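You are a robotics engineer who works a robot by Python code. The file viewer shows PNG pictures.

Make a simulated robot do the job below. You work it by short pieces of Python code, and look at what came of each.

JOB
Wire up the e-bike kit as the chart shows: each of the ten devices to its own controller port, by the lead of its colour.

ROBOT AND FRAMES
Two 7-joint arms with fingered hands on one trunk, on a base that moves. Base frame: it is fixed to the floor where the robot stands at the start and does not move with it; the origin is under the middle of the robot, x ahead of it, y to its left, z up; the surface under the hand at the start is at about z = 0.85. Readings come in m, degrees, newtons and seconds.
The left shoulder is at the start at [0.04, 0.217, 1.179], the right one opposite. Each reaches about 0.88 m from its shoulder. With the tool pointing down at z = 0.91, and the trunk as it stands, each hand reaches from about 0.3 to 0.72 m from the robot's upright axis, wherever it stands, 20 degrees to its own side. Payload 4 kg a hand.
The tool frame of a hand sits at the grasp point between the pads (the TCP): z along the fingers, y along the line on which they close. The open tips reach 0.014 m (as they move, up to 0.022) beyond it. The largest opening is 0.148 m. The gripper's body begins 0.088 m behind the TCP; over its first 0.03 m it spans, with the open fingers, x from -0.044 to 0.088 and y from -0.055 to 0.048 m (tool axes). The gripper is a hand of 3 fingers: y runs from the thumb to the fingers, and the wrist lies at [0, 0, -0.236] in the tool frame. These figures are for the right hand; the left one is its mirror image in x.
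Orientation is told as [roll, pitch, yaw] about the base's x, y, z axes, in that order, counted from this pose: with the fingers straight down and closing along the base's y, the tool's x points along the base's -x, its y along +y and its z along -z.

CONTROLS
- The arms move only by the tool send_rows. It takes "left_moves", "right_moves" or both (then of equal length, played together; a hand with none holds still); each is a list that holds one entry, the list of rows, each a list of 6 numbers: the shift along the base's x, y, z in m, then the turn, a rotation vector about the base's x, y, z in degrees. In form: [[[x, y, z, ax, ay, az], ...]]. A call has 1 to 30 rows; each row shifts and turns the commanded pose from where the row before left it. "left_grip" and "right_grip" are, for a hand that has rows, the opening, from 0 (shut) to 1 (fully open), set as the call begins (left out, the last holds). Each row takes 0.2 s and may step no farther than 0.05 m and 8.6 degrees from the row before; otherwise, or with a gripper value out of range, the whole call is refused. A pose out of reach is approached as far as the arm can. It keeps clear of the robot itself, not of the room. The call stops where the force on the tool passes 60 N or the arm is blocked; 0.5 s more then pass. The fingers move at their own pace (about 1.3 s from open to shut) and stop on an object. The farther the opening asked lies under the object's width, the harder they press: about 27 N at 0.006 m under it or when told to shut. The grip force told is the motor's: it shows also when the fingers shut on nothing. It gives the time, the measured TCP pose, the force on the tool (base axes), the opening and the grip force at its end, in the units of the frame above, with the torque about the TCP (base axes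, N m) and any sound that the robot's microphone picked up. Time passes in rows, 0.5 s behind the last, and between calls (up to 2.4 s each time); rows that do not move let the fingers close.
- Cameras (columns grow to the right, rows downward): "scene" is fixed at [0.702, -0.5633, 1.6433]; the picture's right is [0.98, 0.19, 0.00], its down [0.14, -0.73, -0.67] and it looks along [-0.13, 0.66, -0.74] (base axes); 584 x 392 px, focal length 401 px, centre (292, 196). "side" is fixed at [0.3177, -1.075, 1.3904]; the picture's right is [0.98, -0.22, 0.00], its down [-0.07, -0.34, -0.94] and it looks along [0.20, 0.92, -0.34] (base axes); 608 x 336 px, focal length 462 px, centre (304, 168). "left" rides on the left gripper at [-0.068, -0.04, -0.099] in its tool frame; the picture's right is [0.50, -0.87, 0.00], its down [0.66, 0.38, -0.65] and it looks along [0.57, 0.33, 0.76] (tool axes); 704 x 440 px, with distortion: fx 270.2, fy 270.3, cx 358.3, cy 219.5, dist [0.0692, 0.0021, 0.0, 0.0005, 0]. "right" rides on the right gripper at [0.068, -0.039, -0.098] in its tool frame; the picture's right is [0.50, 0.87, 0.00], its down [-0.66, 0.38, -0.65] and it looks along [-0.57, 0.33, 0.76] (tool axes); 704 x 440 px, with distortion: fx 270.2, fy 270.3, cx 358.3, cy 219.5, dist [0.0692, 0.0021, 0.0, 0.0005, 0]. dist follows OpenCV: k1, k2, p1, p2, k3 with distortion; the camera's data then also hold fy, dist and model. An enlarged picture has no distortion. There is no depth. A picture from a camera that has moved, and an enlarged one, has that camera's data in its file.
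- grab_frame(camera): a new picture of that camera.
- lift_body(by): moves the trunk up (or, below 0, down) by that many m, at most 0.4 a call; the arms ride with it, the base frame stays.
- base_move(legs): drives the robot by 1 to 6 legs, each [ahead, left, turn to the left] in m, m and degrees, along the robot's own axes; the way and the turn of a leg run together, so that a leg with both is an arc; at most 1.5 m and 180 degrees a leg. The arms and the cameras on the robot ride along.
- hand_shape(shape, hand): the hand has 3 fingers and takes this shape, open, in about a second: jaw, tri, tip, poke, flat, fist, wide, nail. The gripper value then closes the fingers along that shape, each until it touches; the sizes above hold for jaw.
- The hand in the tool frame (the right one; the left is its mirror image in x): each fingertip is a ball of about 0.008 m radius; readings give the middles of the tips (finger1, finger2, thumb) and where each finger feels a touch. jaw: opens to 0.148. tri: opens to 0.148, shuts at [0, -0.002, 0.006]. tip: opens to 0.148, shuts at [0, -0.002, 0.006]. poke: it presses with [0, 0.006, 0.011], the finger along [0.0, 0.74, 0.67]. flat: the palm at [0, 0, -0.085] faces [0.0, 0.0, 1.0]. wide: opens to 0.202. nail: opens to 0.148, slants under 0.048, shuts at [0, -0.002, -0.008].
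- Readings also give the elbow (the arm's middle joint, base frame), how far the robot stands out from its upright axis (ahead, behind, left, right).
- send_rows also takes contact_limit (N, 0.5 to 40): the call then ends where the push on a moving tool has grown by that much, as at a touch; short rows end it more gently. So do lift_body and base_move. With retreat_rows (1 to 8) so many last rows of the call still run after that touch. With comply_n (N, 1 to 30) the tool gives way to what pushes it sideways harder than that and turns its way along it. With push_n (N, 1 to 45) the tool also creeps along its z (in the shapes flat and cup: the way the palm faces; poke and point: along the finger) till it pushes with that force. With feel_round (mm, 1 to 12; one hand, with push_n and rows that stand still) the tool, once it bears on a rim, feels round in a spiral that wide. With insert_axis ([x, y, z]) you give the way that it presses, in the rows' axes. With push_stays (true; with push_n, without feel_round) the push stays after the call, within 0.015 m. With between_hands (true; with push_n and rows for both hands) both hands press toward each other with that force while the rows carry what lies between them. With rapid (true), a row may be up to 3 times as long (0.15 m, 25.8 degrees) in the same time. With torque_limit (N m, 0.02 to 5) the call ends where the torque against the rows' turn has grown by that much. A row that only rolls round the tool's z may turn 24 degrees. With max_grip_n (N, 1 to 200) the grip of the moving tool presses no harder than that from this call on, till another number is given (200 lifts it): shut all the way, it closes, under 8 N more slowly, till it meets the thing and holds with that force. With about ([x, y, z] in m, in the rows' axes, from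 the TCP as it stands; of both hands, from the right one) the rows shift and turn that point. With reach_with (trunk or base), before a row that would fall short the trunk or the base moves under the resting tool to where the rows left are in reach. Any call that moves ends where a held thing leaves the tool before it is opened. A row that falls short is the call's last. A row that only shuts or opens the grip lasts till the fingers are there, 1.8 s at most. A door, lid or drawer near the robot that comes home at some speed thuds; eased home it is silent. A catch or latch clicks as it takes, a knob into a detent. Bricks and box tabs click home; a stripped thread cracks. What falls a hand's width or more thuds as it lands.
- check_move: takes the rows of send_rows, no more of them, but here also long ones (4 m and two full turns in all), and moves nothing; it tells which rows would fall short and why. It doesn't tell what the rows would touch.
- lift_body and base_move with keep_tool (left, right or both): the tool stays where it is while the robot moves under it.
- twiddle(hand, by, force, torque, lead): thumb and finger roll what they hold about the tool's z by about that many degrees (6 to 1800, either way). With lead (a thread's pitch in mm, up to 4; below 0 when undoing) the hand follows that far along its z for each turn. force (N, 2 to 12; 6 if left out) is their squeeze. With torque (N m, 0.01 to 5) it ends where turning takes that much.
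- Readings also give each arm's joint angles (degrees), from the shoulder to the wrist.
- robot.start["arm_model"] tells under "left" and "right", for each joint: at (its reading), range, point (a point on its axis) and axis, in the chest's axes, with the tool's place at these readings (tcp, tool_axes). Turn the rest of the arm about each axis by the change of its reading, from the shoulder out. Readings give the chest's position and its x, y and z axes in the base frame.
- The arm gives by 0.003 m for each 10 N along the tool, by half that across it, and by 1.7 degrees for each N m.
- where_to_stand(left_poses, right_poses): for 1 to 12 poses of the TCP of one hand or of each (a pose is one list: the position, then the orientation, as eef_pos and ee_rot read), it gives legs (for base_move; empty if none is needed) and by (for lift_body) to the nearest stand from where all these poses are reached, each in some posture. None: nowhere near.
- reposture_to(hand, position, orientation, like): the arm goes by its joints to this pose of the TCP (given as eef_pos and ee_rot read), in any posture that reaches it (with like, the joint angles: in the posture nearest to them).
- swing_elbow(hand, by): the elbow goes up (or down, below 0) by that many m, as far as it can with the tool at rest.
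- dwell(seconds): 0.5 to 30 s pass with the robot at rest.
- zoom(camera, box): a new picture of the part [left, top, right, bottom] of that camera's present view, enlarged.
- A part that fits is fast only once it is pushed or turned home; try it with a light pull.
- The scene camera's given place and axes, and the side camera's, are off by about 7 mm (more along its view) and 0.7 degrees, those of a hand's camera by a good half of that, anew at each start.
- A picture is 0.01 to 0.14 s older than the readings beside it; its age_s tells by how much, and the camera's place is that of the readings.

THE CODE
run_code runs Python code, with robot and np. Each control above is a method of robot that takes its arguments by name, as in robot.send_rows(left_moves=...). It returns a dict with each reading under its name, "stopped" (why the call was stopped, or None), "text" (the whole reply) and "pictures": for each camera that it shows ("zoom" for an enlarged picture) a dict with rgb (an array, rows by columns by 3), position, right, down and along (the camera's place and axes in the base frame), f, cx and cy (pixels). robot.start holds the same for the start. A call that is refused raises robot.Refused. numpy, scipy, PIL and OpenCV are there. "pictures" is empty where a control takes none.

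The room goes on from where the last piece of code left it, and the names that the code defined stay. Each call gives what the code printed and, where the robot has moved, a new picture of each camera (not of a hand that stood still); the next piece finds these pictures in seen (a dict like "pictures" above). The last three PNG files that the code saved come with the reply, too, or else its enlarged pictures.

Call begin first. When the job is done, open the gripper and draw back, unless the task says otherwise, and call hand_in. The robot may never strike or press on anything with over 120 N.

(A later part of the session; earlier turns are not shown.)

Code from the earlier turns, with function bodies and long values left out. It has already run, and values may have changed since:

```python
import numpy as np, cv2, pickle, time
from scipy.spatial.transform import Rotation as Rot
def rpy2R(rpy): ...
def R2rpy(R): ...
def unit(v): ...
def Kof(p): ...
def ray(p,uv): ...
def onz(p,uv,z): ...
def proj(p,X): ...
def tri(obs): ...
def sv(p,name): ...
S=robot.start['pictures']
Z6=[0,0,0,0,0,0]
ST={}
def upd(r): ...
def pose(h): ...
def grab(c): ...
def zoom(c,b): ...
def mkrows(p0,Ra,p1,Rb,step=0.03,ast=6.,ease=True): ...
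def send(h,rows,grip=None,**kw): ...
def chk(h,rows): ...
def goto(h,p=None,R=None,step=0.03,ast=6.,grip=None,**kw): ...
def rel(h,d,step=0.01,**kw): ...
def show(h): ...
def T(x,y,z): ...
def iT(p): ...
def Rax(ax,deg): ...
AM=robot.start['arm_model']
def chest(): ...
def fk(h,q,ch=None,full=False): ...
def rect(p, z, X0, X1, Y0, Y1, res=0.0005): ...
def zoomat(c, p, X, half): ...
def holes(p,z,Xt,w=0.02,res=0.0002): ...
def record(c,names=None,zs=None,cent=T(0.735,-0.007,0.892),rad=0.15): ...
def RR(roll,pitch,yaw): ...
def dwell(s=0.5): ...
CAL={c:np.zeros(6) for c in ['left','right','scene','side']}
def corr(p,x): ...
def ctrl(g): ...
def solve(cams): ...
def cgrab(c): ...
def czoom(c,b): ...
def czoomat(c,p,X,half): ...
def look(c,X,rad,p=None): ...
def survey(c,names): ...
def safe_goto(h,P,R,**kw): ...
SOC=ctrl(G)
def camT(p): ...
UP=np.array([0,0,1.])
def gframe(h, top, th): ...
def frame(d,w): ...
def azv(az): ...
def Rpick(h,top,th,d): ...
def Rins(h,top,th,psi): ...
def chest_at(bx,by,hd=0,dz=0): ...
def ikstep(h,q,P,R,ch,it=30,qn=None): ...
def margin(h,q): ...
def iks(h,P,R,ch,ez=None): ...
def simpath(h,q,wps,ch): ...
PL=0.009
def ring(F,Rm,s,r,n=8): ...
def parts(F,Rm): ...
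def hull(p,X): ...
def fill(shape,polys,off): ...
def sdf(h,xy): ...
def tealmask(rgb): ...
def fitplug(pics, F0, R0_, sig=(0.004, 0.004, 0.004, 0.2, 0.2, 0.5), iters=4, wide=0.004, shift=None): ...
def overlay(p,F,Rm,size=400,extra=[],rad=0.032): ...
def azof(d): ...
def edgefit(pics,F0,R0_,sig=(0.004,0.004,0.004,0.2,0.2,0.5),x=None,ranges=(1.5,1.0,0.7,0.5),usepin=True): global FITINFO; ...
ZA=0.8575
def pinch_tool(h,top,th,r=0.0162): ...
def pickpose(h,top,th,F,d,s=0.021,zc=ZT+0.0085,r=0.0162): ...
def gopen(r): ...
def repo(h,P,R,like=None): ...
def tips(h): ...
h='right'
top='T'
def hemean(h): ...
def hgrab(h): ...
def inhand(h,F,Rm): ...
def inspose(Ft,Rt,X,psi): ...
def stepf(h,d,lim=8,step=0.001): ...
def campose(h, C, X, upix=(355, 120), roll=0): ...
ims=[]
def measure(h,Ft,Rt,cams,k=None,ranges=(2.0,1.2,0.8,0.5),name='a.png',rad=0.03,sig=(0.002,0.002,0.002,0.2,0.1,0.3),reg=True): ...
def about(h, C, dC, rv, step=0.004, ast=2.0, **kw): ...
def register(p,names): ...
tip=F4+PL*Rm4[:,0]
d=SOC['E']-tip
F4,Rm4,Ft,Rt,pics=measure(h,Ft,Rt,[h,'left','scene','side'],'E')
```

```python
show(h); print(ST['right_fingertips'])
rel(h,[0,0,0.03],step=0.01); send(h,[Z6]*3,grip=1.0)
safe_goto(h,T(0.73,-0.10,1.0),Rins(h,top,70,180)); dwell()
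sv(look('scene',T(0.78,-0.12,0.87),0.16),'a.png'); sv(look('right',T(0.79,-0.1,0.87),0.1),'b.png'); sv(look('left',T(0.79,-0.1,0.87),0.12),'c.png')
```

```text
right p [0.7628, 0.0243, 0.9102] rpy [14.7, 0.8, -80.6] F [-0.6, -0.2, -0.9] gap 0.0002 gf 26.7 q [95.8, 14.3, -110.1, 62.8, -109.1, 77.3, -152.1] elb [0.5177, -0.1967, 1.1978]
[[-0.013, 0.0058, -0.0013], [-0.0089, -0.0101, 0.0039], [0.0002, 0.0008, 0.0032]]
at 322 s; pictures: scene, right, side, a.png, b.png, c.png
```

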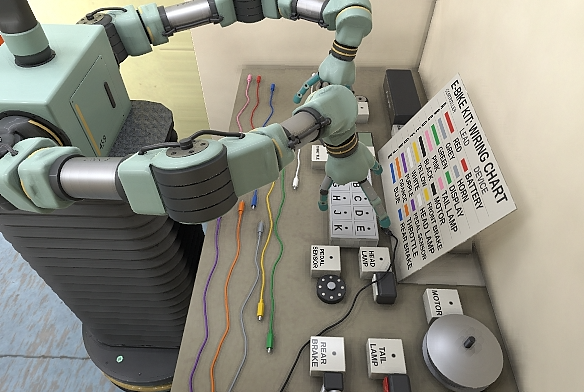

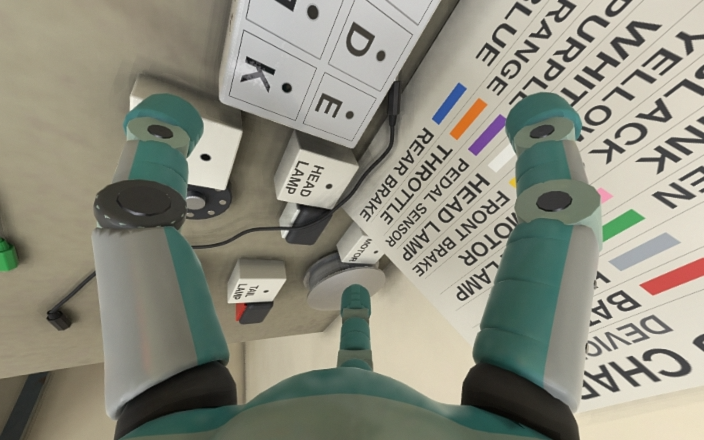

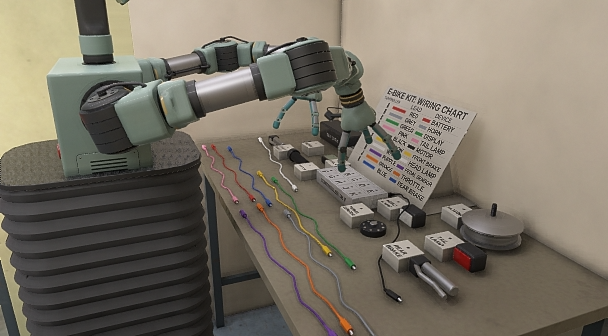

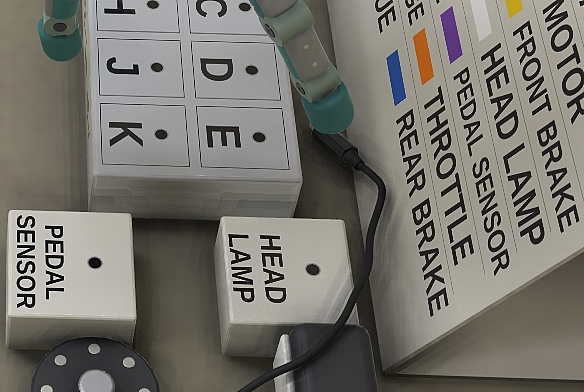

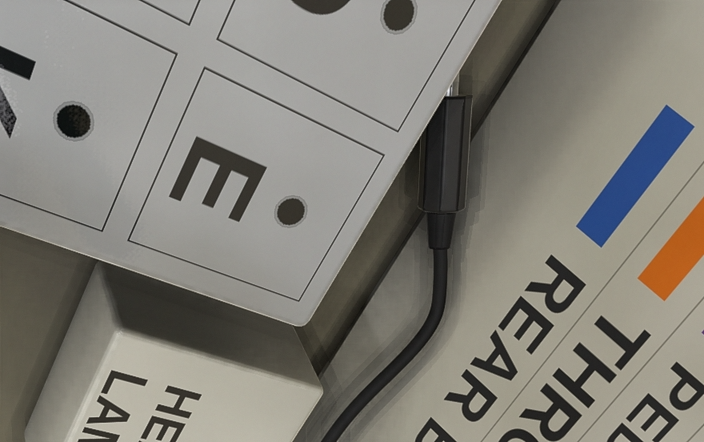

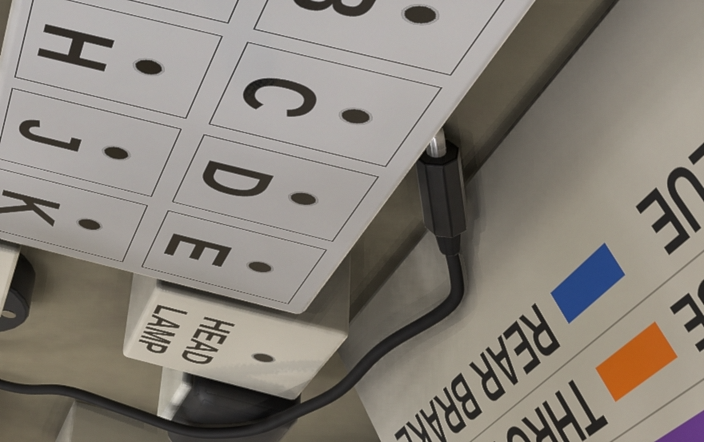

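```python
safe_goto('left',T(0.55,0.3,1.1),RR(0,0,150))
safe_goto(h,T(0.70,-0.20,1.02),Rins(h,top,70,180)); dwell()
X=T(0.74,-0.23,0.88)
pa=look('right',X,0.15); pb=look('scene',X,0.16); pc=look('side',X,0.16)
sv(pa,'a.png'); sv(pb,'b.png'); sv(pc,'c.png')
```

```text
at 328 s; pictures: scene, right, left, side, a.png, b.png, c.png
```

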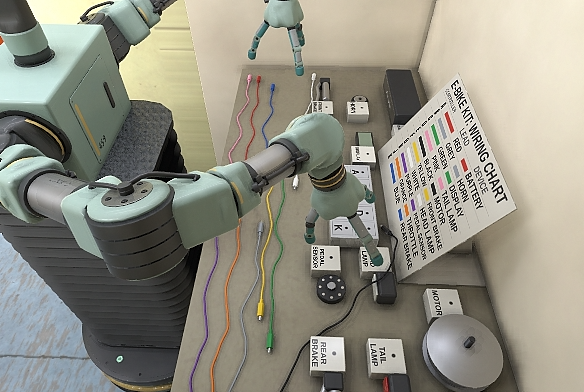

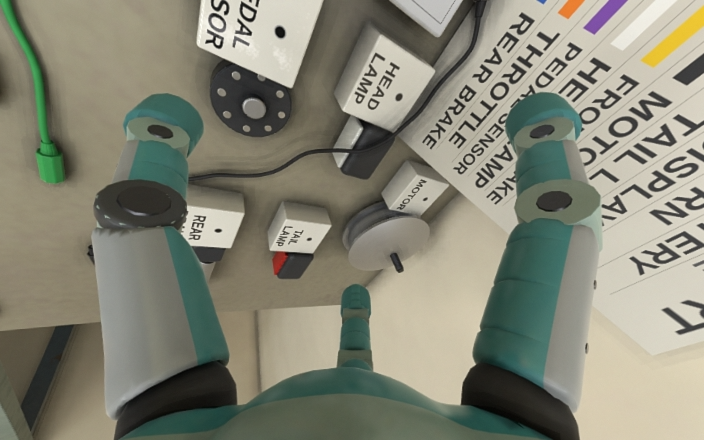

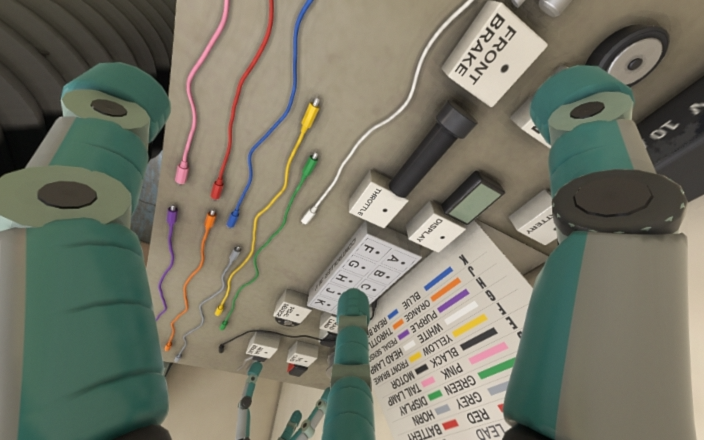

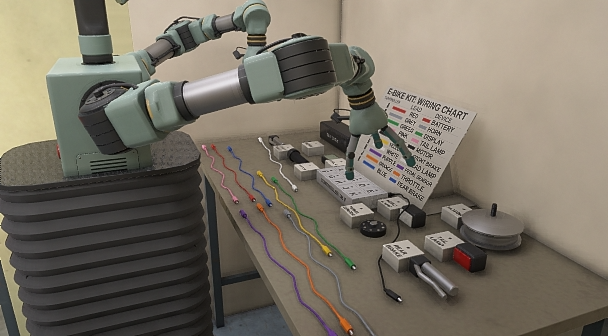

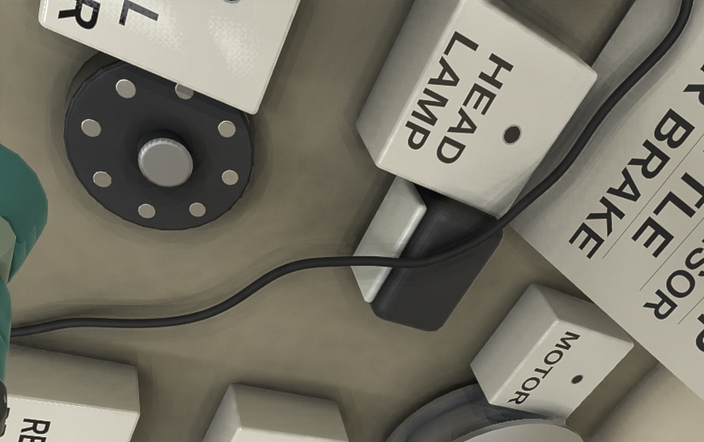

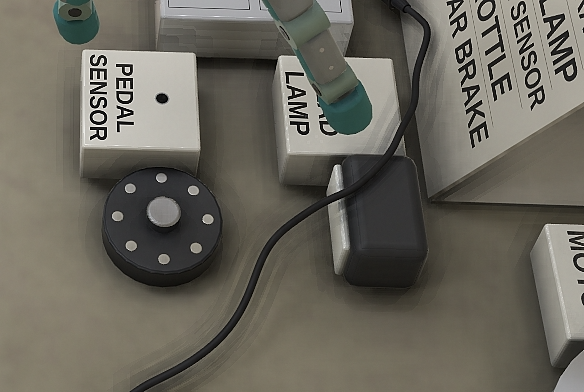

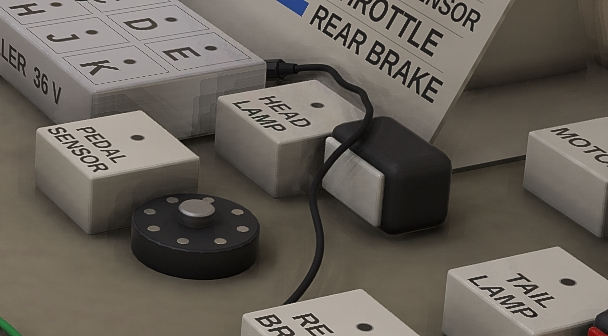

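```python
def dens(pl,n=20):
    pl=np.array(pl,float); return np.vstack([np.linspace(a,b,n,endpoint=False) for a,b in zip(pl[:-1],pl[1:])]+[pl[-1:]])
def tricurve(pa,la,pb,lb,zr=(0.845,1.1)):
    lb=dens(lb); out=[]
    for uv in la:
        c=[(e[0],X) for X,e in (tri([(pa,uv),(pb,w)]) for w in lb) if zr[0]<X[2]<zr[1]]
        e,X=min(c,key=lambda t:t[0]); out.append(X); print(uv,iT(X),e)
    return np.array(out)
C=tricurve(pb,[(412,112),(398,150),(365,180),(330,198),(300,215),(275,238),(258,272),(238,318),(205,350)],pa,[(640,75),(600,120),(560,170),(500,222),(440,258),(400,263),(350,260),(300,265),(265,282),(230,305),(180,320),(20,332)])
print(iT(onz(pb,(380,230),0.895)),iT(tri([(pb,(165,210)),(pa,(165,163))])[0]))
```

```text
(412, 112) [ 0.8081 -0.1804  0.8872] 0.0001
(398, 150) [ 0.797  -0.2057  0.8893] 0.0001
(365, 180) [ 0.776  -0.2278  0.8948] 0.0001
(330, 198) [ 0.7573 -0.2376  0.8925] 0.0001
(300, 215) [ 0.7417 -0.2456  0.8882] 0.0001
(275, 238) [ 0.7288 -0.2563  0.8828] 0.0001
(258, 272) [ 0.7196 -0.2732  0.878 ] 0.0001
(238, 318) [ 0.7088 -0.2953  0.8711] 0.0001
(205, 350) [ 0.6918 -0.3109  0.8667] 0.0001
[ 0.7805 -0.2564  0.895 ] [ 0.6725 -0.2373  0.8738]
at 328 s; pictures: none, as the robot has not moved
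```

```python
src='''
def seedq(h,P,R,ch):
    best=None
    for q5,q6 in [(-110,90),(-150,100),(-60,60)]:
        for q7 in (-110,0,110):
            q,e=ikstep(h,[85,35,-80,90,q5,q6,q7],P,R,ch,30)
            if e>1e-3 or q[5]<15: continue
            el=fk(h,q,ch,True)[2][3][2]; sc=min(margin(h,q),30)+min(0,el-1.05)*300+min(0,q[5]-45)*0.5
            if best is None or sc>best[0]: best=(sc,q)
        if best and best[0]>20: break
    return None if best is None else best[1]
def plan(F,d,k,bases,hands=('left','right'),tops='TF',psis=(180,),th=52,n=8,b2=None):
    out=[]
    for h in hands:
        for top in tops:
            Pp,Rp=pickpose(h,top,th,F,d)
            for b in bases:
                ch=chest_at(*b); sh=ch[0]+ch[1]@np.array(AM[h]['point'][1])
                if np.linalg.norm(Pp-0.236*Rp[:,2]-sh)>0.635: continue
                q=seedq(h,Pp,Rp,ch)
                if q is None: continue
                el=iT(fk(h,q,ch,True)[2][3])
                for psi in psis:
                    X=SOC[k]+0.02*UP; Ri=Rins(h,top,th,psi); R2=Rins(h,top,75,psi)
                    if b2 is None:
                        if np.linalg.norm(X-0.236*Ri[:,2]-sh)>0.635: continue
                        o,w,mm,ez=simpath(h,q,[(Pp+0.08*UP,Rp),(X+0.08*UP+0.06*azv(psi),Ri),(X,Ri)],ch); ch2=ch
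                    else:
                        ch2=chest_at(*b2); dd=ch2[0]-ch[0]
                        o,w,mm,ez=simpath(h,q,[(Pp+0.08*UP,Rp),(X+0.08*UP+0.06*azv(psi)-dd,Ri),(X-dd,Ri)],ch)
                    if w>0.002: continue
                    o2,w2,mm2,_=simpath(h,o[-1],[(X,R2)],ch2)
                    out.append((min(mm,margin(h,q),25)+min(0,el[2]-1.03)*300+min(0,min(q[5],o[-1][5])-40)*0.5-(10 if w2>0.002 else 0),h,top,b,psi,q.round(0),o[-1],mm,el.round(2),float(w2),mm2))
    out.sort(key=lambda t:-t[0])
    for o in out[:n]: print(round(o[0]),*o[1:])
    return out
def basepos():
    x,y,hd=ST['robot x, y, heading']; return np.r_[iT([x,y,0])[:2],hd-9.2]
def base_to(bx,by,hd=0,**kw):
    x,y,h0=ST['robot x, y, heading']; d=Rax(UP,-h0)@(T(bx,by,0)-np.array([x,y,0]))
    r=upd(robot.base_move(legs=[[float(d[0]),float(d[1]),float(9.2+hd-h0)]],**kw)); print('base',basepos()); return r
'''
open('/workdir/lib/h9.py','w').write(src); exec(src)
safe_goto(h,T(0.58,-0.42,1.0),RR(0,0,-110+20)) or safe_goto(h,T(0.58,-0.45,1.0),RR(0,0,-150)); dwell(); show(h)
X=T(0.57,-0.5,ZA); pa=look('right',X,0.1); pb=look('side',X,0.1)
sv(np.hstack([rect(q,ZA,0.5,0.66,-0.6,-0.42,0.0003) for q in (pa,pb)]),'a.png')
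```

```text
NOT MOVED right hand would fall short: row 4, 5 (row 4: joint 7 at its end (1 is at the shoulder); short by 0.035 m and 3.0 degrees; another posture of the arm reaches the last pose; with reach_with the robot looks for a place from which the rows are in reach)
right fingertips at the last pose, as now bent (base frame): [[0.667, -0.246, 0.992], [0.69, -0.386, 0.992], [0.557, -0.335, 0.993]]
right p [0.6429, -0.3526, 0.9978] rpy [-0.2, -0.1, -140.8] F [0.1, 0.0, 0.5] gap 0.1467 gf 0.1 q [117.9, 61.2, -121.0, 86.2, -108.3, 102.4, -130.8] elb [0.3861, -0.4652, 1.2536]
at 332 s; pictures: scene, right, side, a.png
```

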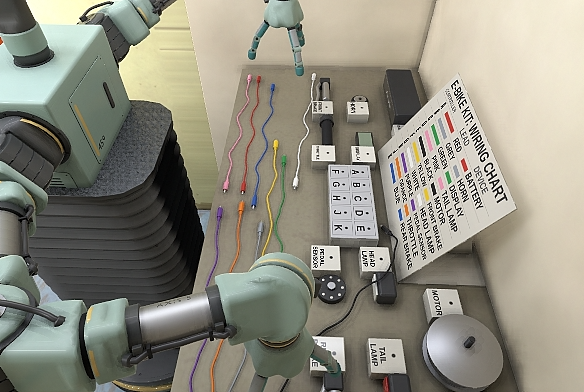

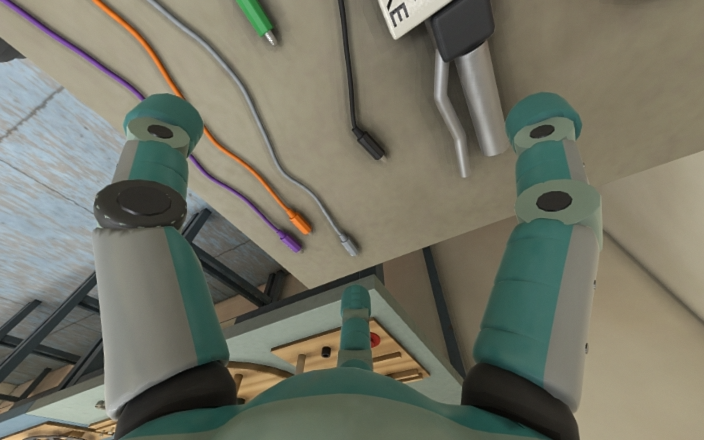

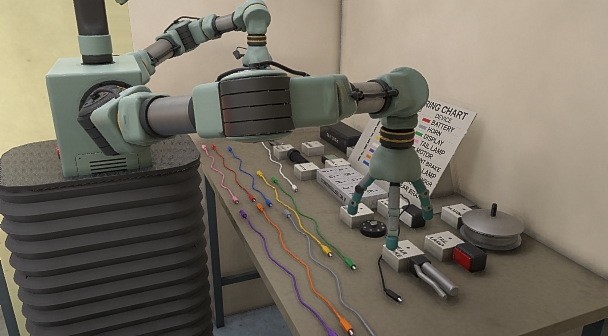

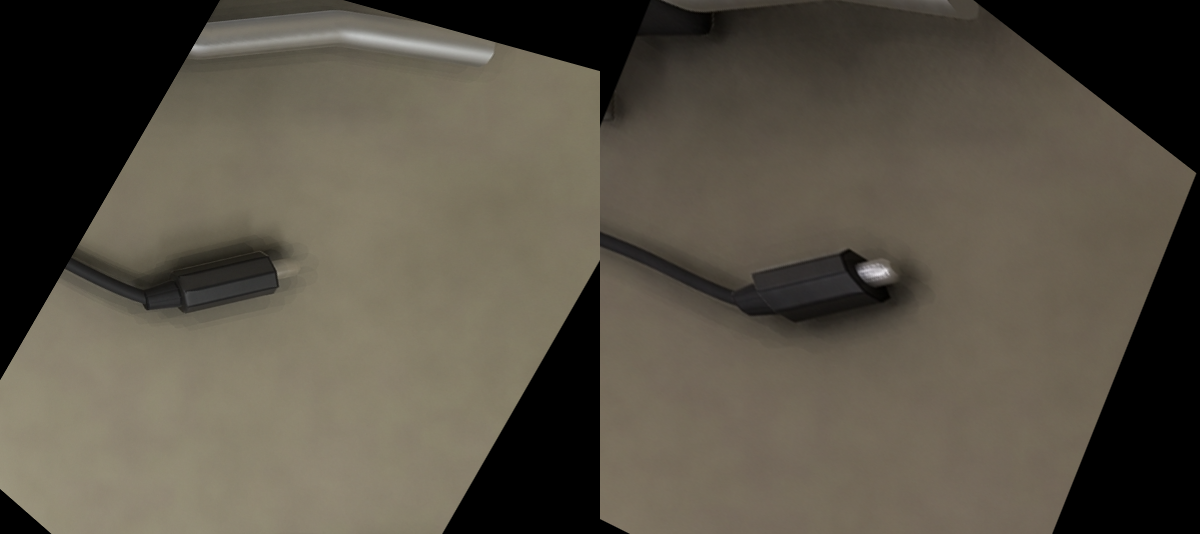

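```python
FLAT=(0.003,0.003,0.0004,0.01,0.2,0.05)
def flatfit(cams,x,y,az,name='a.png',z=ZA,sig=FLAT,ranges=(2.5,1.5,1,0.7,0.5)):
    F0=T(x,y,z); R0_=frame(azv(az),UP); pics=[look(c,F0-0.014*R0_[:,0],0.06) for c in cams]
    F,Rm,xx=edgefit(pics,F0,R0_,sig=sig,ranges=ranges); print(iT(F),round(azof(Rm[:,0]),1),FITINFO[0],FITINFO[2])
    sv(np.hstack([overlay(p,F,Rm,300) for p in pics]),name); return F,Rm
Fp,Rmp=flatfit(['right','side'],0.578,-0.501,-75); dp=Rmp[:,0]
t=time.time()
o=plan(Fp,dp,'E',[(bx,by,0) for bx in (0.08,0.13) for by in (-0.6,-0.5,-0.4,-0.3,-0.2,-0.1,0)])
print(time.time()-t)
o=plan(Fp,dp,'MOTOR',[(bx,by,0) for bx in (0.13,) for by in (-0.6,-0.5,-0.4,-0.3,-0.2,-0.1,0)])
```

```text
[ 0.5784 -0.4999  0.8566] -76.8 [130, 111] 0.1483780783408569
22 left T (0.08, -0.3, 0) 180 [  63.   13.  -83.   91. -128.   46.  -12.] [  98.   32. -120.   88. -137.   55. -118.] 25 [ 0.44 -0.03  1.02] 0.0001 10
20 left T (0.08, -0.2, 0) 180 [  65.   -3.  -85.   76. -128.   44.  -10.] [ 100.   18. -124.   84. -136.   58. -109.] 21 [ 0.45 -0.03  1.03] 0.0001 17
16 left T (0.13, -0.2, 0) 180 [  64.   -1.  -88.   87. -142.   47.    5.] [ 104.   19. -129.   98. -142.   61.  -96.] 18 [ 0.49 -0.02  1.02] 0.0 19
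14 left T (0.13, -0.4, 0) 180 [  72.   30.  -98.  112. -133.   34.    8.] [ 102.   47. -125.   99. -140.   51. -120.] 17 [ 0.48 -0.03  1.07] 0.0001 12
12 left T (0.08, -0.4, 0) 180 [  61.   27.  -80.  101. -120.   46.  -21.] [  94.   44. -113.   86. -133.   52. -134.] 29 [ 0.41 -0.04  1.02] 0.0164 1
11 left T (0.13, -0.5, 0) 180 [  57.   44.  -78.  115. -117.   44.  -25.] [  91.   60. -107.   92. -131.   51. -147.] 21 [ 0.41 -0.05  1.03] 0.0402 1
8 right F (0.08, -0.1, 0) 180 [  98.   30. -137.  104. -155.  116.   -1.] [  84.    8.  -96.   73. -154.   82.  112.] 8 [ 0.44 -0.48  1.21] 0.0001 19
8 right F (0.13, -0.2, 0) 180 [  98.   17. -135.  111. -149.  123.   11.] [  86.   -5. -101.   71. -154.   87.  121.] 8 [ 0.52 -0.5   1.21] 0.0001 9
6.5112464427948
10 left T (0.13, -0.4, 0) 180 [  72.   30.  -98.  112. -133.   34.    8.] [  91.    9. -119.   47. -112.   48. -141.] 23 [ 0.48 -0.03  1.07] 0.1941 1
10 left T (0.13, -0.5, 0) 180 [  57.   44.  -78.  115. -117.   44.  -25.] [  88.   22. -108.   51. -117.   50. -152.] 20 [ 0.41 -0.05  1.03] 0.1839 1
2 right F (0.13, -0.2, 0) 180 [  98.   17. -135.  111. -149.  123.   11.] [  81.    4.  -89.   41. -140.   64.   89.] 12 [ 0.52 -0.5   1.21] 0.1839 8
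-4 right F (0.13, -0.1, 0) 180 [ 100.   31. -141.  115. -157.  118.    8.] [  80.   17.  -87.   50. -138.   63.   85.] 6 [ 0.49 -0.49  1.22] 0.5213 1
-8 left T (0.13, -0.6, 0) 180 [ 53.  57. -73. 113. -95.  44. -50.] [  85.   29. -100.   45. -111.   49. -170.] 2 [ 0.35 -0.09  1.06] 0.1667 1
at 332 s; pictures: a.png
```

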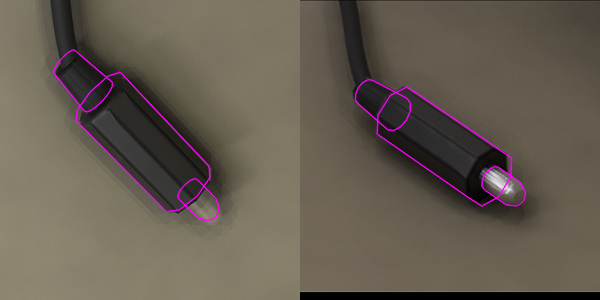

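```python
safe_goto('right',T(0.5,-0.45,1.15),RR(0,0,-150)); dwell(); p1=cgrab('right')
safe_goto('right',T(0.33,-0.45,1.15),RR(0,0,-150)); dwell(); p2=cgrab('right'); show('right')
sv(np.hstack([p1['rgb'],p2['rgb']]),'a.png')
```

```text
NOT MOVED right hand would fall short: row 2 (row 2: joint 1, 6 at its end (1 is at the shoulder); short by 0.032 m and 0.0 degrees; another posture of the arm reaches the last pose; with reach_with the robot looks for a place from which the rows are in reach)
right fingertips at the last pose, as now bent (base frame): [[0.479, -0.379, 1.145], [0.369, -0.469, 1.145], [0.346, -0.328, 1.145]]
right p [0.5654, -0.363, 1.1497] rpy [-0.1, -0.1, -140.7] F [-0.2, -0.1, 0.5] gap 0.1467 gf 0.2 q [144.9, 64.1, -126.5, 92.9, -114.5, 129.7, -142.6] elb [0.3233, -0.4866, 1.3111]
at 335 s; pictures: scene, right, side, a.png
```

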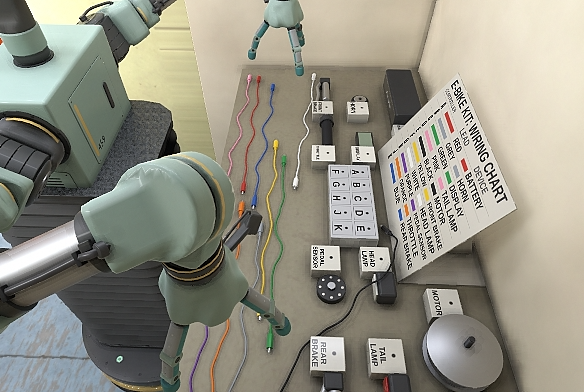

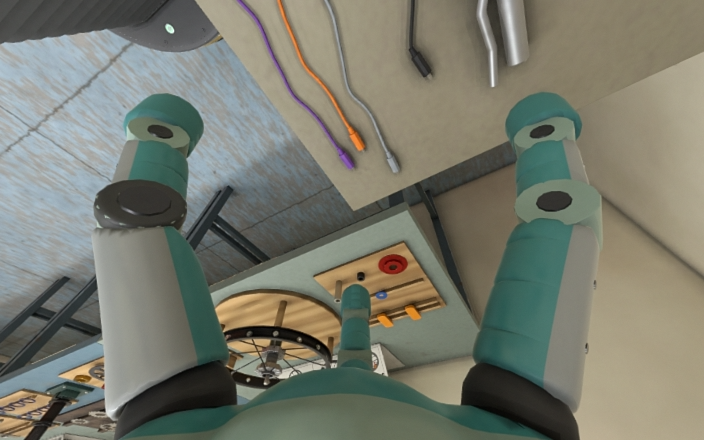

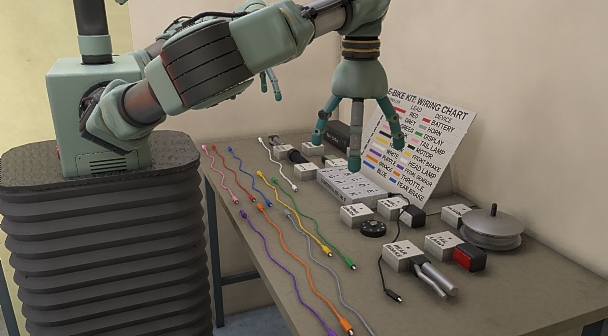

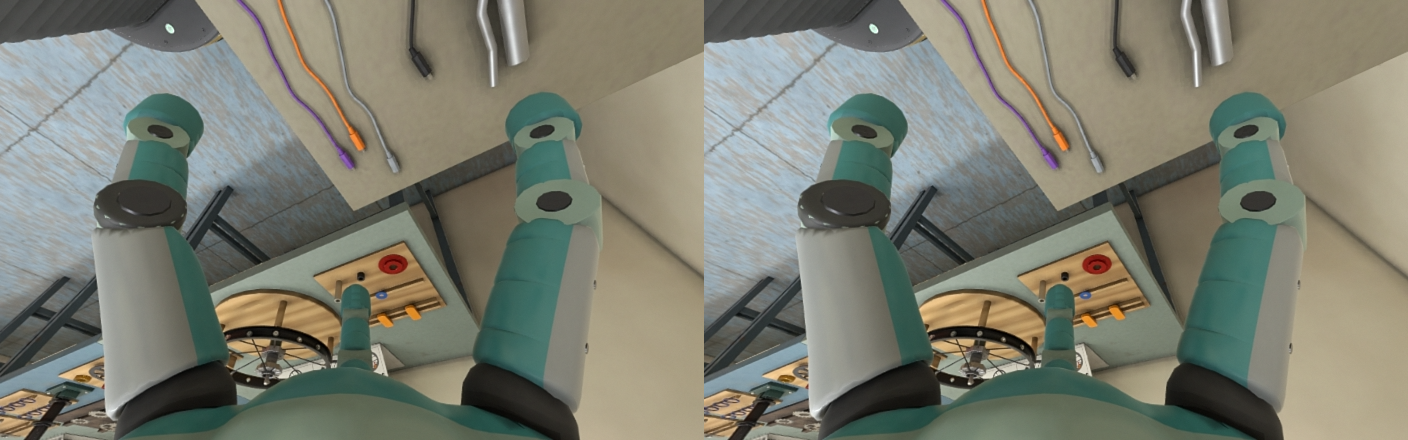

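```python
print(iT(onz(p1,(228,188),0)),iT(onz(p1,(408,207),0.85)),iT(onz(p1,(215,288),0.85)),'table corner',iT(onz(p1,(353,209),0.851)),iT(onz(p1,(704,57),0.851)),iT(onz(p1,(200,3),0.851)))
def park(h,dx=0.40,dy=0.36,z=1.13):
    bx,by,hd=basepos(); s=1 if h=='left' else -1
    P=T(bx,by,0)+Rax(UP,9.2+hd)@np.array([dx,s*dy,z]); R=Rax(UP,hd)@RR(0,0,90+s*30)
    q,e=ikstep(h,[110,55,-90,110,-114,128,0],P,R,chest(),30)
    P0,R0_=pose(h)
    if P0[2]<1.06: goto(h,np.r_[P0[:2],1.08])
    r=repo(h,P,R,q); show(h)
park('right')
```

```text
[-0.5055 -0.7497  0.    ] [ 0.467  -0.6987  0.85  ] [-0.0491 -0.6939  0.85  ] table corner [ 0.3744 -0.6498  0.851 ] [ 0.8611 -0.6631  0.851 ] [ 0.3767 -0.3085  0.851 ]
right p [0.5361, -0.274, 1.13] rpy [0.0, 0.0, 69.7] F [-0.2, 0.3, 0.2] gap 0.1467 gf 0.0 q [121.7, 63.8, -94.4, 108.3, -121.5, 138.3, 24.3] elb [0.3657, -0.4799, 1.272]
at 339 s; pictures: scene, right, side
```

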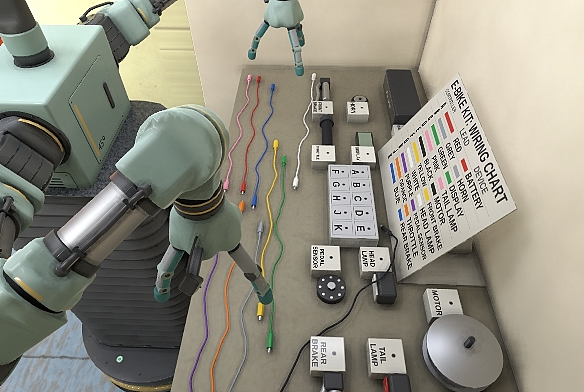

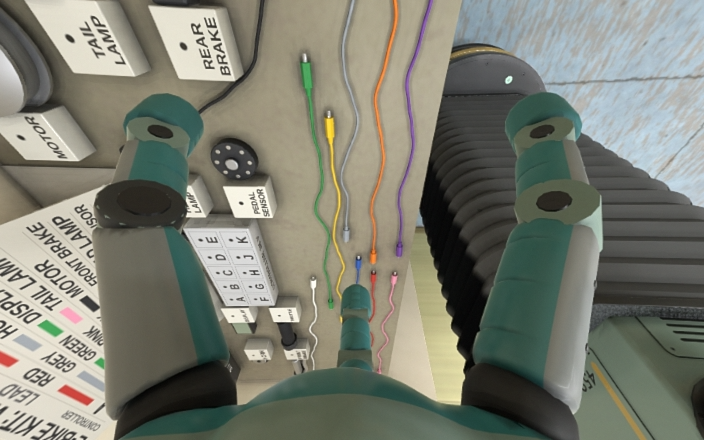

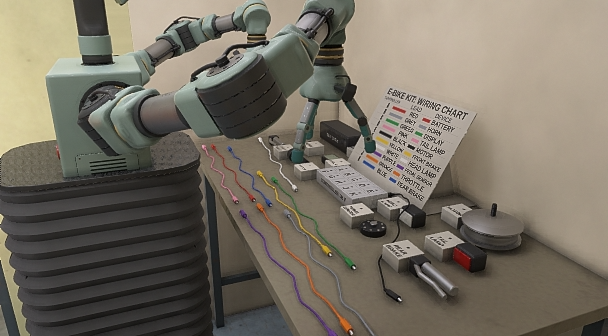

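```python
def lookaround(h,Cs,X):
    out=[]
    for C in Cs:
        P,R=campose(h,C,X,(355,170)); q=seedq(h,P,R,chest())
        if q is None: print('no ik'); continue
        repo(h,P,R,q); dwell(); out.append(cgrab(h)); show(h)
    return out
rv=lookaround('right',[T(0.50,-0.30,1.25),T(0.62,-0.22,1.15)],T(0.3,-1.0,0.95))
park('right')
lv=lookaround('left',[T(0.50,0.30,1.25),T(0.62,0.22,1.15)],T(0.3,1.0,0.95))
park('left')
if len(rv)==2: sv(np.hstack([p['rgb'] for p in rv]),'a.png')
if len(lv)==2: sv(np.hstack([p['rgb'] for p in lv]),'b.png')
```

```text
right p [0.5271, -0.3473, 1.2162] rpy [21.3, -31.8, -132.2] F [0.0, -0.3, 0.5] gap 0.1467 gf 0.1 q [155.3, 41.1, -142.7, 104.6, -128.9, 145.5, -157.5] elb [0.333, -0.3959, 1.4245]
right p [0.6171, -0.25, 1.1369] rpy [27.9, -39.2, -142.5] F [0.2, 0.5, 0.3] gap 0.1467 gf 0.0 q [129.9, 22.0, -138.3, 83.8, -126.8, 143.0, -146.7] elb [0.4476, -0.2662, 1.3773]
right p [0.5359, -0.2752, 1.1296] rpy [0.1, 0.1, 69.8] F [-0.1, 0.0, 0.1] gap 0.1467 gf 0.0 q [120.9, 63.8, -93.5, 108.2, -122.4, 139.4, 23.7] elb [0.3652, -0.4801, 1.2708]
left p [0.3983, 0.4819, 1.2202] rpy [20.1, 31.6, -28.5] F [0.2, 0.7, 0.8] gap 0.1478 gf 0.0 q [153.6, 38.3, -141.9, 102.0, -125.1, 144.2, -155.6] elb [0.2015, 0.468, 1.4315]
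left p [0.5156, 0.4183, 1.1378] rpy [26.9, 38.6, -18.4] F [-0.2, -0.1, -0.3] gap 0.1478 gf 0.0 q [128.5, 19.3, -137.7, 79.5, -125.6, 143.9, -147.9] elb [0.3509, 0.3793, 1.377]
left p [0.4144, 0.4351, 1.1303] rpy [-0.2, 0.0, 129.6] F [-0.6, 0.5, -0.1] gap 0.1478 gf 0.1 q [120.7, 64.5, -93.0, 108.9, -122.7, 139.5, 24.0] elb [0.1899, 0.5729, 1.2702]
at 363 s; pictures: scene, left, side, a.png, b.png
```

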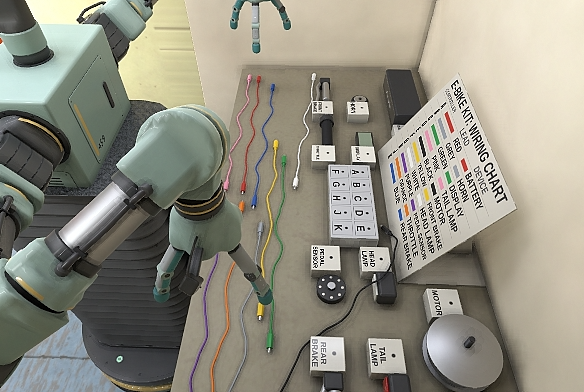

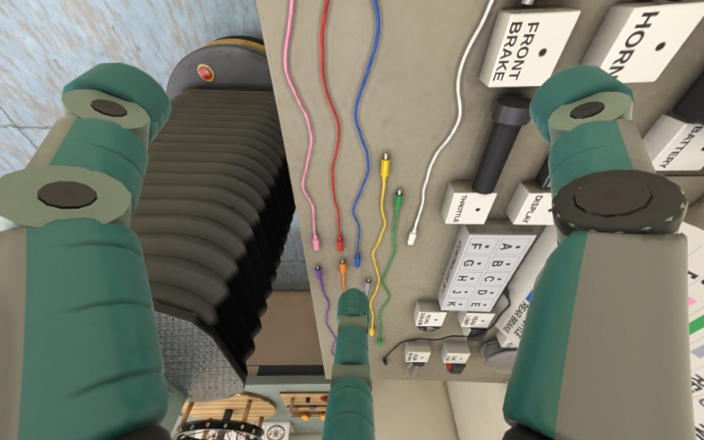

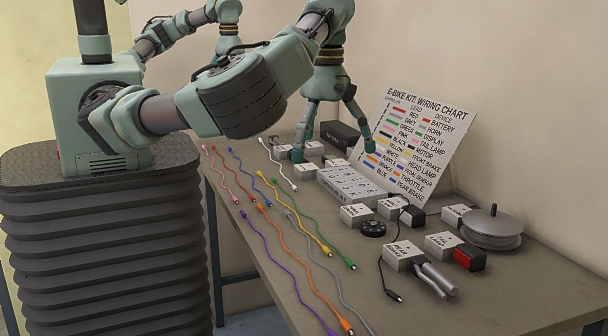

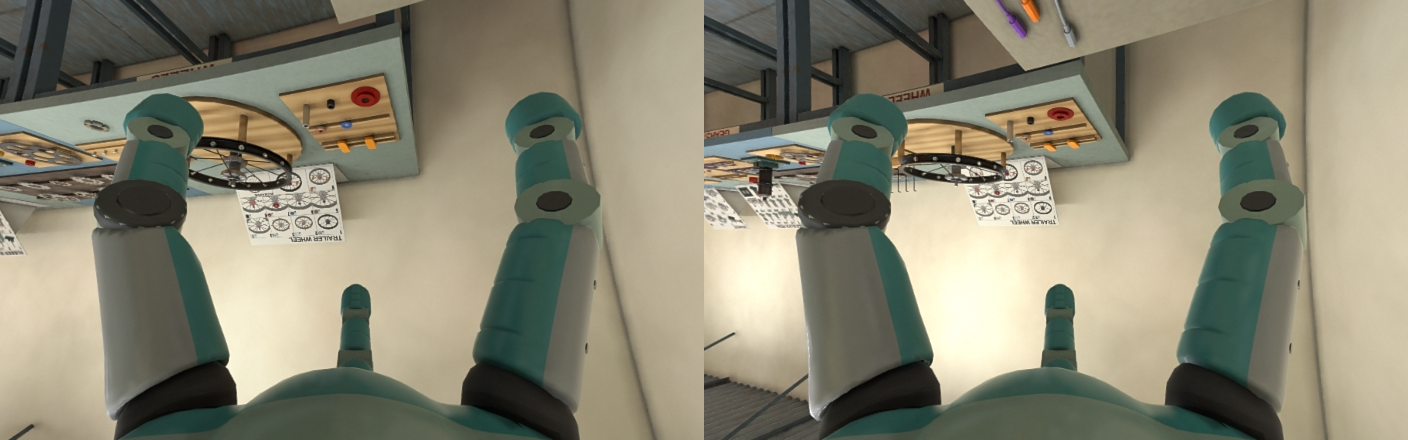

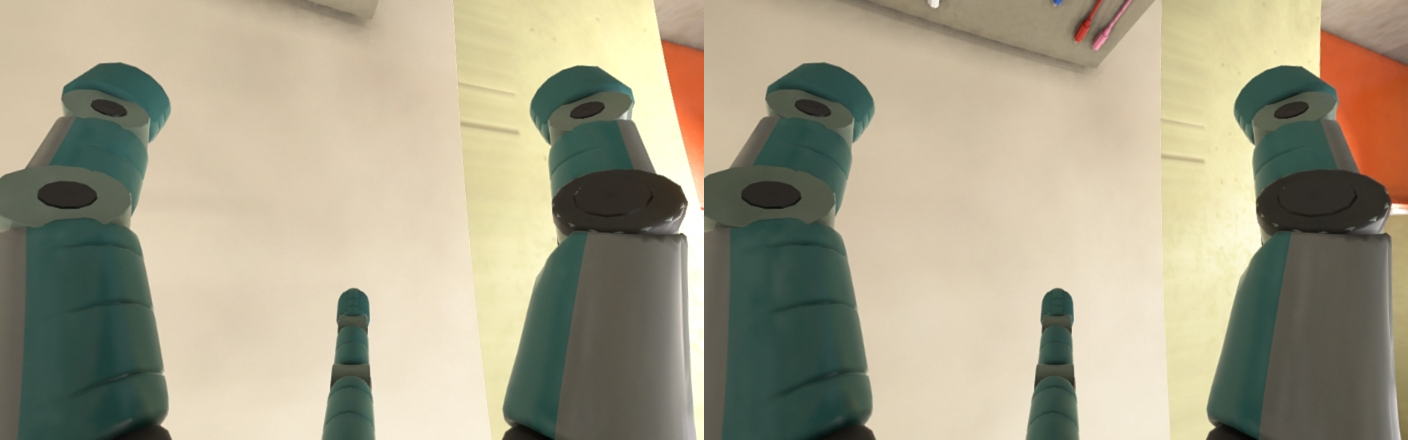

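```python
for n,a,b in [('bench corner',(401,37),(1080-704,74)),('bench back corner',(418,175),(1128-704,159)),('sign top',(345,240),(1058-704,224)),('sign top2',(250,246),(975-704,228)),('red',(365,96),(1059-704,113)),('hub',(235,165),(957-704,165))]:
    X,e=tri([(rv[0],a),(rv[1],b)]); print(n,iT(X),e)
for n,a,b in [('table corner',(376,14),(1098-704,66)),('vent',(517,133),(1204-704,161))]:
    X,e=tri([(lv[0],a),(lv[1],b)]); print(n,iT(X),e)
# wall edge: vertical line, intersect azimuths
def line2(p,uv):
    o,d=ray(p,uv); return iT(o)[:2],iT(d)[:2]
def xline(l1,l2):
    t=np.linalg.solve(np.stack([l1[1],-l2[1]],1),l2[0]-l1[0]); return l1[0]+t[0]*l1[1]
print('wall edge',xline(line2(lv[0],(465,200)),line2(lv[1],(458,200))),xline(line2(lv[0],(465,200)),line2(corr(S['scene'],CAL['scene']),(197,70))))
print('room corner',xline(line2(corr(S['scene'],CAL['scene']),(430,20)),line2(corr(S['side'],CAL['side']),(341,50))))
print('locker far edge',xline(line2(lv[0],(665,60)),line2(lv[1],(616,40))))
ps=corr(S['scene'],CAL['scene']); pd=corr(S['side'],CAL['side'])
for n,a,b in [('chart top L',(459,72),(379,81)),('chart top R',(516,207),(475,113)),('chart bot R',(399,284),(420,209)),('batt top',(386,70),(321,122)),('motor axle',(471,340),(494,204))]:
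    X,e=tri([(ps,a),(pd,b)]); print(n,iT(X),e)
```

```text
bench corner [ 0.4646 -0.702   0.8507] [0.0024, 0.0024]
bench back corner [ 0.4558 -1.3806  0.8401] [0.0044, 0.0044]
sign top [ 0.1822 -1.2639  1.114 ] [0.0022, 0.0022]
sign top2 [-0.1636 -1.1717  1.1316] [0.0065, 0.0065]
red [ 0.3741 -0.8155  0.8615] [0.0021, 0.0021]
hub [-0.0657 -0.9523  0.9152] [0.0016, 0.0016]
table corner [0.3728 0.6353 0.8486] [0.0021, 0.0021]
vent [0.0824 0.6668 0.9839] [0.0005, 0.0005]
wall edge [0.2231 0.6453] [0.1957 0.6794]
room corner [1.0011 0.632 ]
locker far edge [-0.2683  0.6308]
chart top L [0.9581 0.217  1.1213] [0.0176, 0.0176]
chart top R [ 0.9688 -0.2095  1.1138] [0.0013, 0.0013]
chart bot R [ 0.8117 -0.2336  0.8843] [0.0023, 0.0023]
batt top [0.8705 0.5324 0.921 ] [0.0013, 0.0013]
motor axle [ 0.908  -0.3735  0.9423] [0.0007, 0.0007]
at 363 s; pictures: none, as the robot has not moved
```

```python
print(ST['stands out'],basepos(),iT(ST['left_elbow']),iT(ST['right_elbow']))
def chartz(X): # height of the chart's face over table X
    return 0.851+(X-0.80)*(1.114-0.851)/(0.969-0.80)
def clear(h,q,ch=None):
    # least clearance of the arm (elbow..hand body) to walls, table, bench and chart
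    P,R,pts,ax=fk(h,q,ch,True); el=iT(pts[3]); wr=iT(P-0.236*R[:,2]); hb=iT(P-0.10*R[:,2]); sh=iT(pts[1])
    t,_=hemean(h); cam=iT(P+R@(t*1.1))
    S_=[(sh+(el-sh)*k,0.075) for k in (0,0.5)]+[(el,0.095)]+[(el+(wr-el)*k,0.065) for k in (0.33,0.66,1)]+[((wr+hb)/2,0.045),(cam,0.025)]
    best=(9,'')
    for p,r in S_:
        c=[(0.64-p[1]-r,'wall'),(1.0-p[0]-r,'back')]
        if p[0]>0.37-r: c.append((p[2]-r-(0.86 if p[0]<0.62-r else 0.9 if p[0]<0.84-r else 0.945),'table'))
        if p[1]<-0.7+r: c.append((p[2]-r-0.95,'bench'))
        if -0.23-r<p[1]<0.22+r and p[2]<1.12+r: c.append(((p[2]-chartz(p[0]))*0.54-r,'chart'))
        best=min(best,min(c))
    return round(float(best[0]),3),best[1]
print(clear('left',ST['left_joint angles']),clear('right',ST['right_joint angles']))
base_to(0.08,-0.28); print(ST['stands out'])
h='left'; top='T'; th=52
Pp,Rp=pickpose(h,top,th,Fp,dp,s=0.024)
q=seedq(h,Pp,Rp,chest()); print(q,clear(h,q))
q2,e=ikstep(h,q,Pp+0.17*UP,Rp,chest(),30); print(q2,e,clear(h,q2)); show('left'); show('right')
print(iT(Pp),iT(pose('right')[0]))
```

```text
[0.486, 0.276, 0.603, 0.6] [ 0.0823 -0.0004  0.4   ] [0.2791 0.5352 1.2702] [ 0.2814 -0.5293  1.2699]
(0.012, 'wall') (0.315, 'table')
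base [ 0.0762 -0.2761 -0.5   ]
[0.486, 0.276, 0.603, 0.6]
[  64.1883   10.126   -83.0726   89.6877 -128.7643   46.2102  -10.3313] (0.048, 'table')
[  81.4988   10.4119  -76.6732   96.9007 -121.408    59.8104   -5.72  ] 9.292258524956962e-05 (0.173, 'table')
left p [0.4589, 0.1565, 1.1292] rpy [0.0, -0.1, 129.0] F [-0.9, 0.5, 0.9] gap 0.1478 gf 0.1 q [120.7, 64.5, -93.0, 108.8, -122.7, 139.6, 23.9] elb [0.2341, 0.2994, 1.267]
right p [0.5743, -0.5555, 1.1296] rpy [0.1, 0.3, 69.3] F [0.0, -0.1, -0.4] gap 0.1467 gf 0.1 q [120.8, 63.8, -93.5, 108.2, -122.4, 139.3, 23.5] elb [0.403, -0.7557, 1.2714]
[ 0.573  -0.4767  0.8701] [ 0.4781 -0.6402  1.1296]
at 366 s; pictures: scene, right, left, side
```

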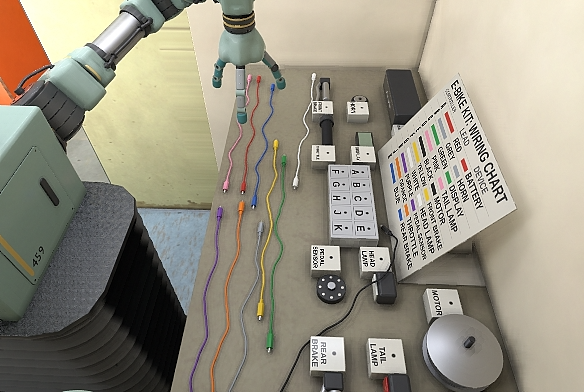

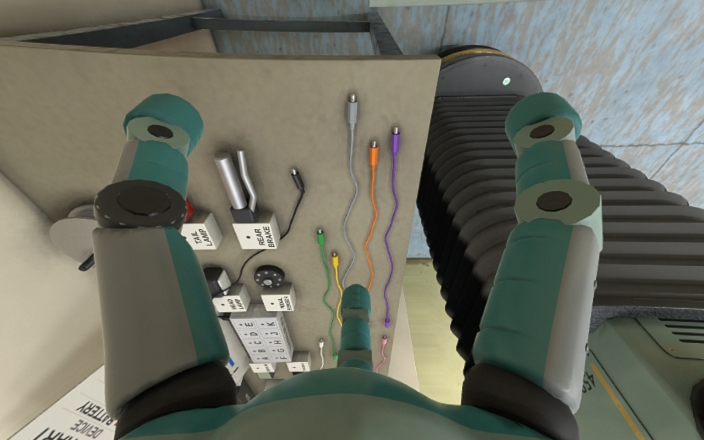

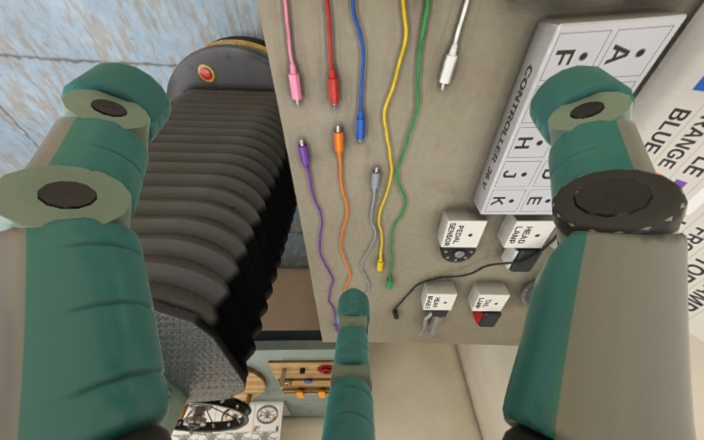

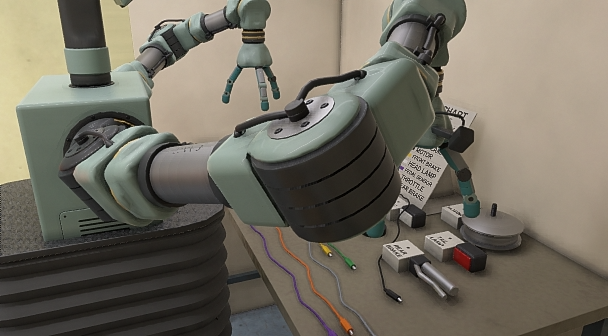

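```python
def fts(h): return np.array(ST[h+'_fingertips']).round(4).tolist()
def prepick(h,top,th,F,d,s=0.024,hz=0.17):
    Pp,Rp=pickpose(h,top,th,F,d,s=s); q=seedq(h,Pp,Rp,chest())
    q2,e=ikstep(h,q,Pp+hz*UP,Rp,chest(),30); print('q',q.round(0),clear(h,q),clear(h,q2))
    assert clear(h,q)[0]>0.02 and clear(h,q2)[0]>0.02
    P0,_=pose(h)
    if P0[2]<1.04: goto(h,np.r_[P0[:2],1.05])
    send(h,[Z6],grip=gopen(0.022)); repo(h,Pp+hz*UP,Rp,q2)
    assert safe_goto(h,Pp+0.03*UP,Rp,step=0.025); show(h)
def center(h,top,th,F,Rm,s=0.024,dz=0.007,z=None,sig=FLAT):
    Pp,Rp=pickpose(h,top,th,F,Rm[:,0],s=s,zc=F[2]+0.0025)
    r=goto(h,Pp+dz*UP,Rp,step=0.006,contact_limit=3); dwell()
    for it in range(2):
        p,Pc,Rc=hgrab(h); pz=look(h,F-0.015*Rm[:,0],0.05,p)
        F,Rm,x=edgefit([pz],F,Rm,sig=sig,ranges=(2.5,1.5,1,0.7,0.5))
        e=Rm.T@(Pc+Rc@pinch_tool(h,top,th)-F); dz_=gframe(h,top,th)[0][:,0]; ya=azof(Rm[:,0])-azof(Rc@dz_)
        print('plug',iT(F),round(azof(Rm[:,0]),1),'pinch',e,'yaw',round(ya,1),FITINFO[0])
        c=-e[1]*Rm[:,1]+(-s-e[0])*Rm[:,0]; c[2]=0
        if np.linalg.norm(c)<0.0008 and abs(ya)<2: break
        about(h,Pc,c,np.radians((ya+180)%360-180)*UP); dwell()
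    return F,Rm,pz
def closeon(h,pre=0.004,force=12):
    r=rel(h,[0,0,-0.014],step=0.001,contact_limit=2.5); z0=pose(h)[0][2]; print('touch1',z0,r.get(h+'_touch'))
    r=send(h,[Z6]*2,grip=gopen(0.0175)); r=rel(h,[0,0,-0.005],step=0.001,contact_limit=2.5); print('touch2',pose(h)[0][2],ST[h+'_force'],r.get(h+'_touch'))
    r=send(h,[[0,0,-pre/2,0,0,0]]*2+[Z6]); print('pre',ST[h+'_force'])
    r=send(h,[[0,0,-0.001,0,0,0]]*2+[Z6]*4,grip=0,max_grip_n=force); print('shut',pose(h)[0][2],r[h+'_mean force'],ST[h+'_gripper_force'],fts(h),r.get(h+'_touch'))
PO,RO=campose('right',T(0.56,-0.76,1.06),Fp,(355,170))
print(iT(PO),R2rpy(RO)); safe_goto('right',PO,RO); show('right'); print(clear('right',ST['right_joint angles']))
prepick(h,top,th,Fp,dp)
Fp,Rmp,pz=center(h,top,th,Fp,Rmp)
sv(np.hstack([overlay(p,Fp,Rmp,400,extra=tips(h),rad=0.04) for p in [pz,look('right',Fp,0.06)]]),'a.png')
```

```text
[ 0.568  -0.6421  0.9917] [ 11.7569 -18.6875  63.8874]
right p [0.6638, -0.5438, 0.9931] rpy [11.9, -18.8, 63.9] F [0.7, 0.3, 0.0] gap 0.1467 gf 0.0 q [89.9, 64.8, -82.7, 88.9, -103.9, 105.7, 24.4] elb [0.4228, -0.7565, 1.1772]
(0.089, 'bench')
q [  64.   10.  -83.   90. -129.   46.  -10.] (0.048, 'table') (0.174, 'table')
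left p [0.6413, -0.3772, 0.8982] rpy [-52.1, 0.1, 22.3] F [0.3, 0.9, -0.1] gap 0.0282 gf 0.0 q [66.8, 10.9, -81.6, 93.9, -130.1, 50.0, -7.7] elb [0.4526, 0.0507, 1.0348]
plug [ 0.5757 -0.4995  0.8566] -81.4 pinch [-0.0214  0.001   0.0111] yaw -4.5 [94]
plug [ 0.5771 -0.4997  0.8565] -76.9 pinch [-0.0242  0.0025  0.0111] yaw 4.0 [113]
at 381 s; pictures: scene, right, left, side, a.png
```

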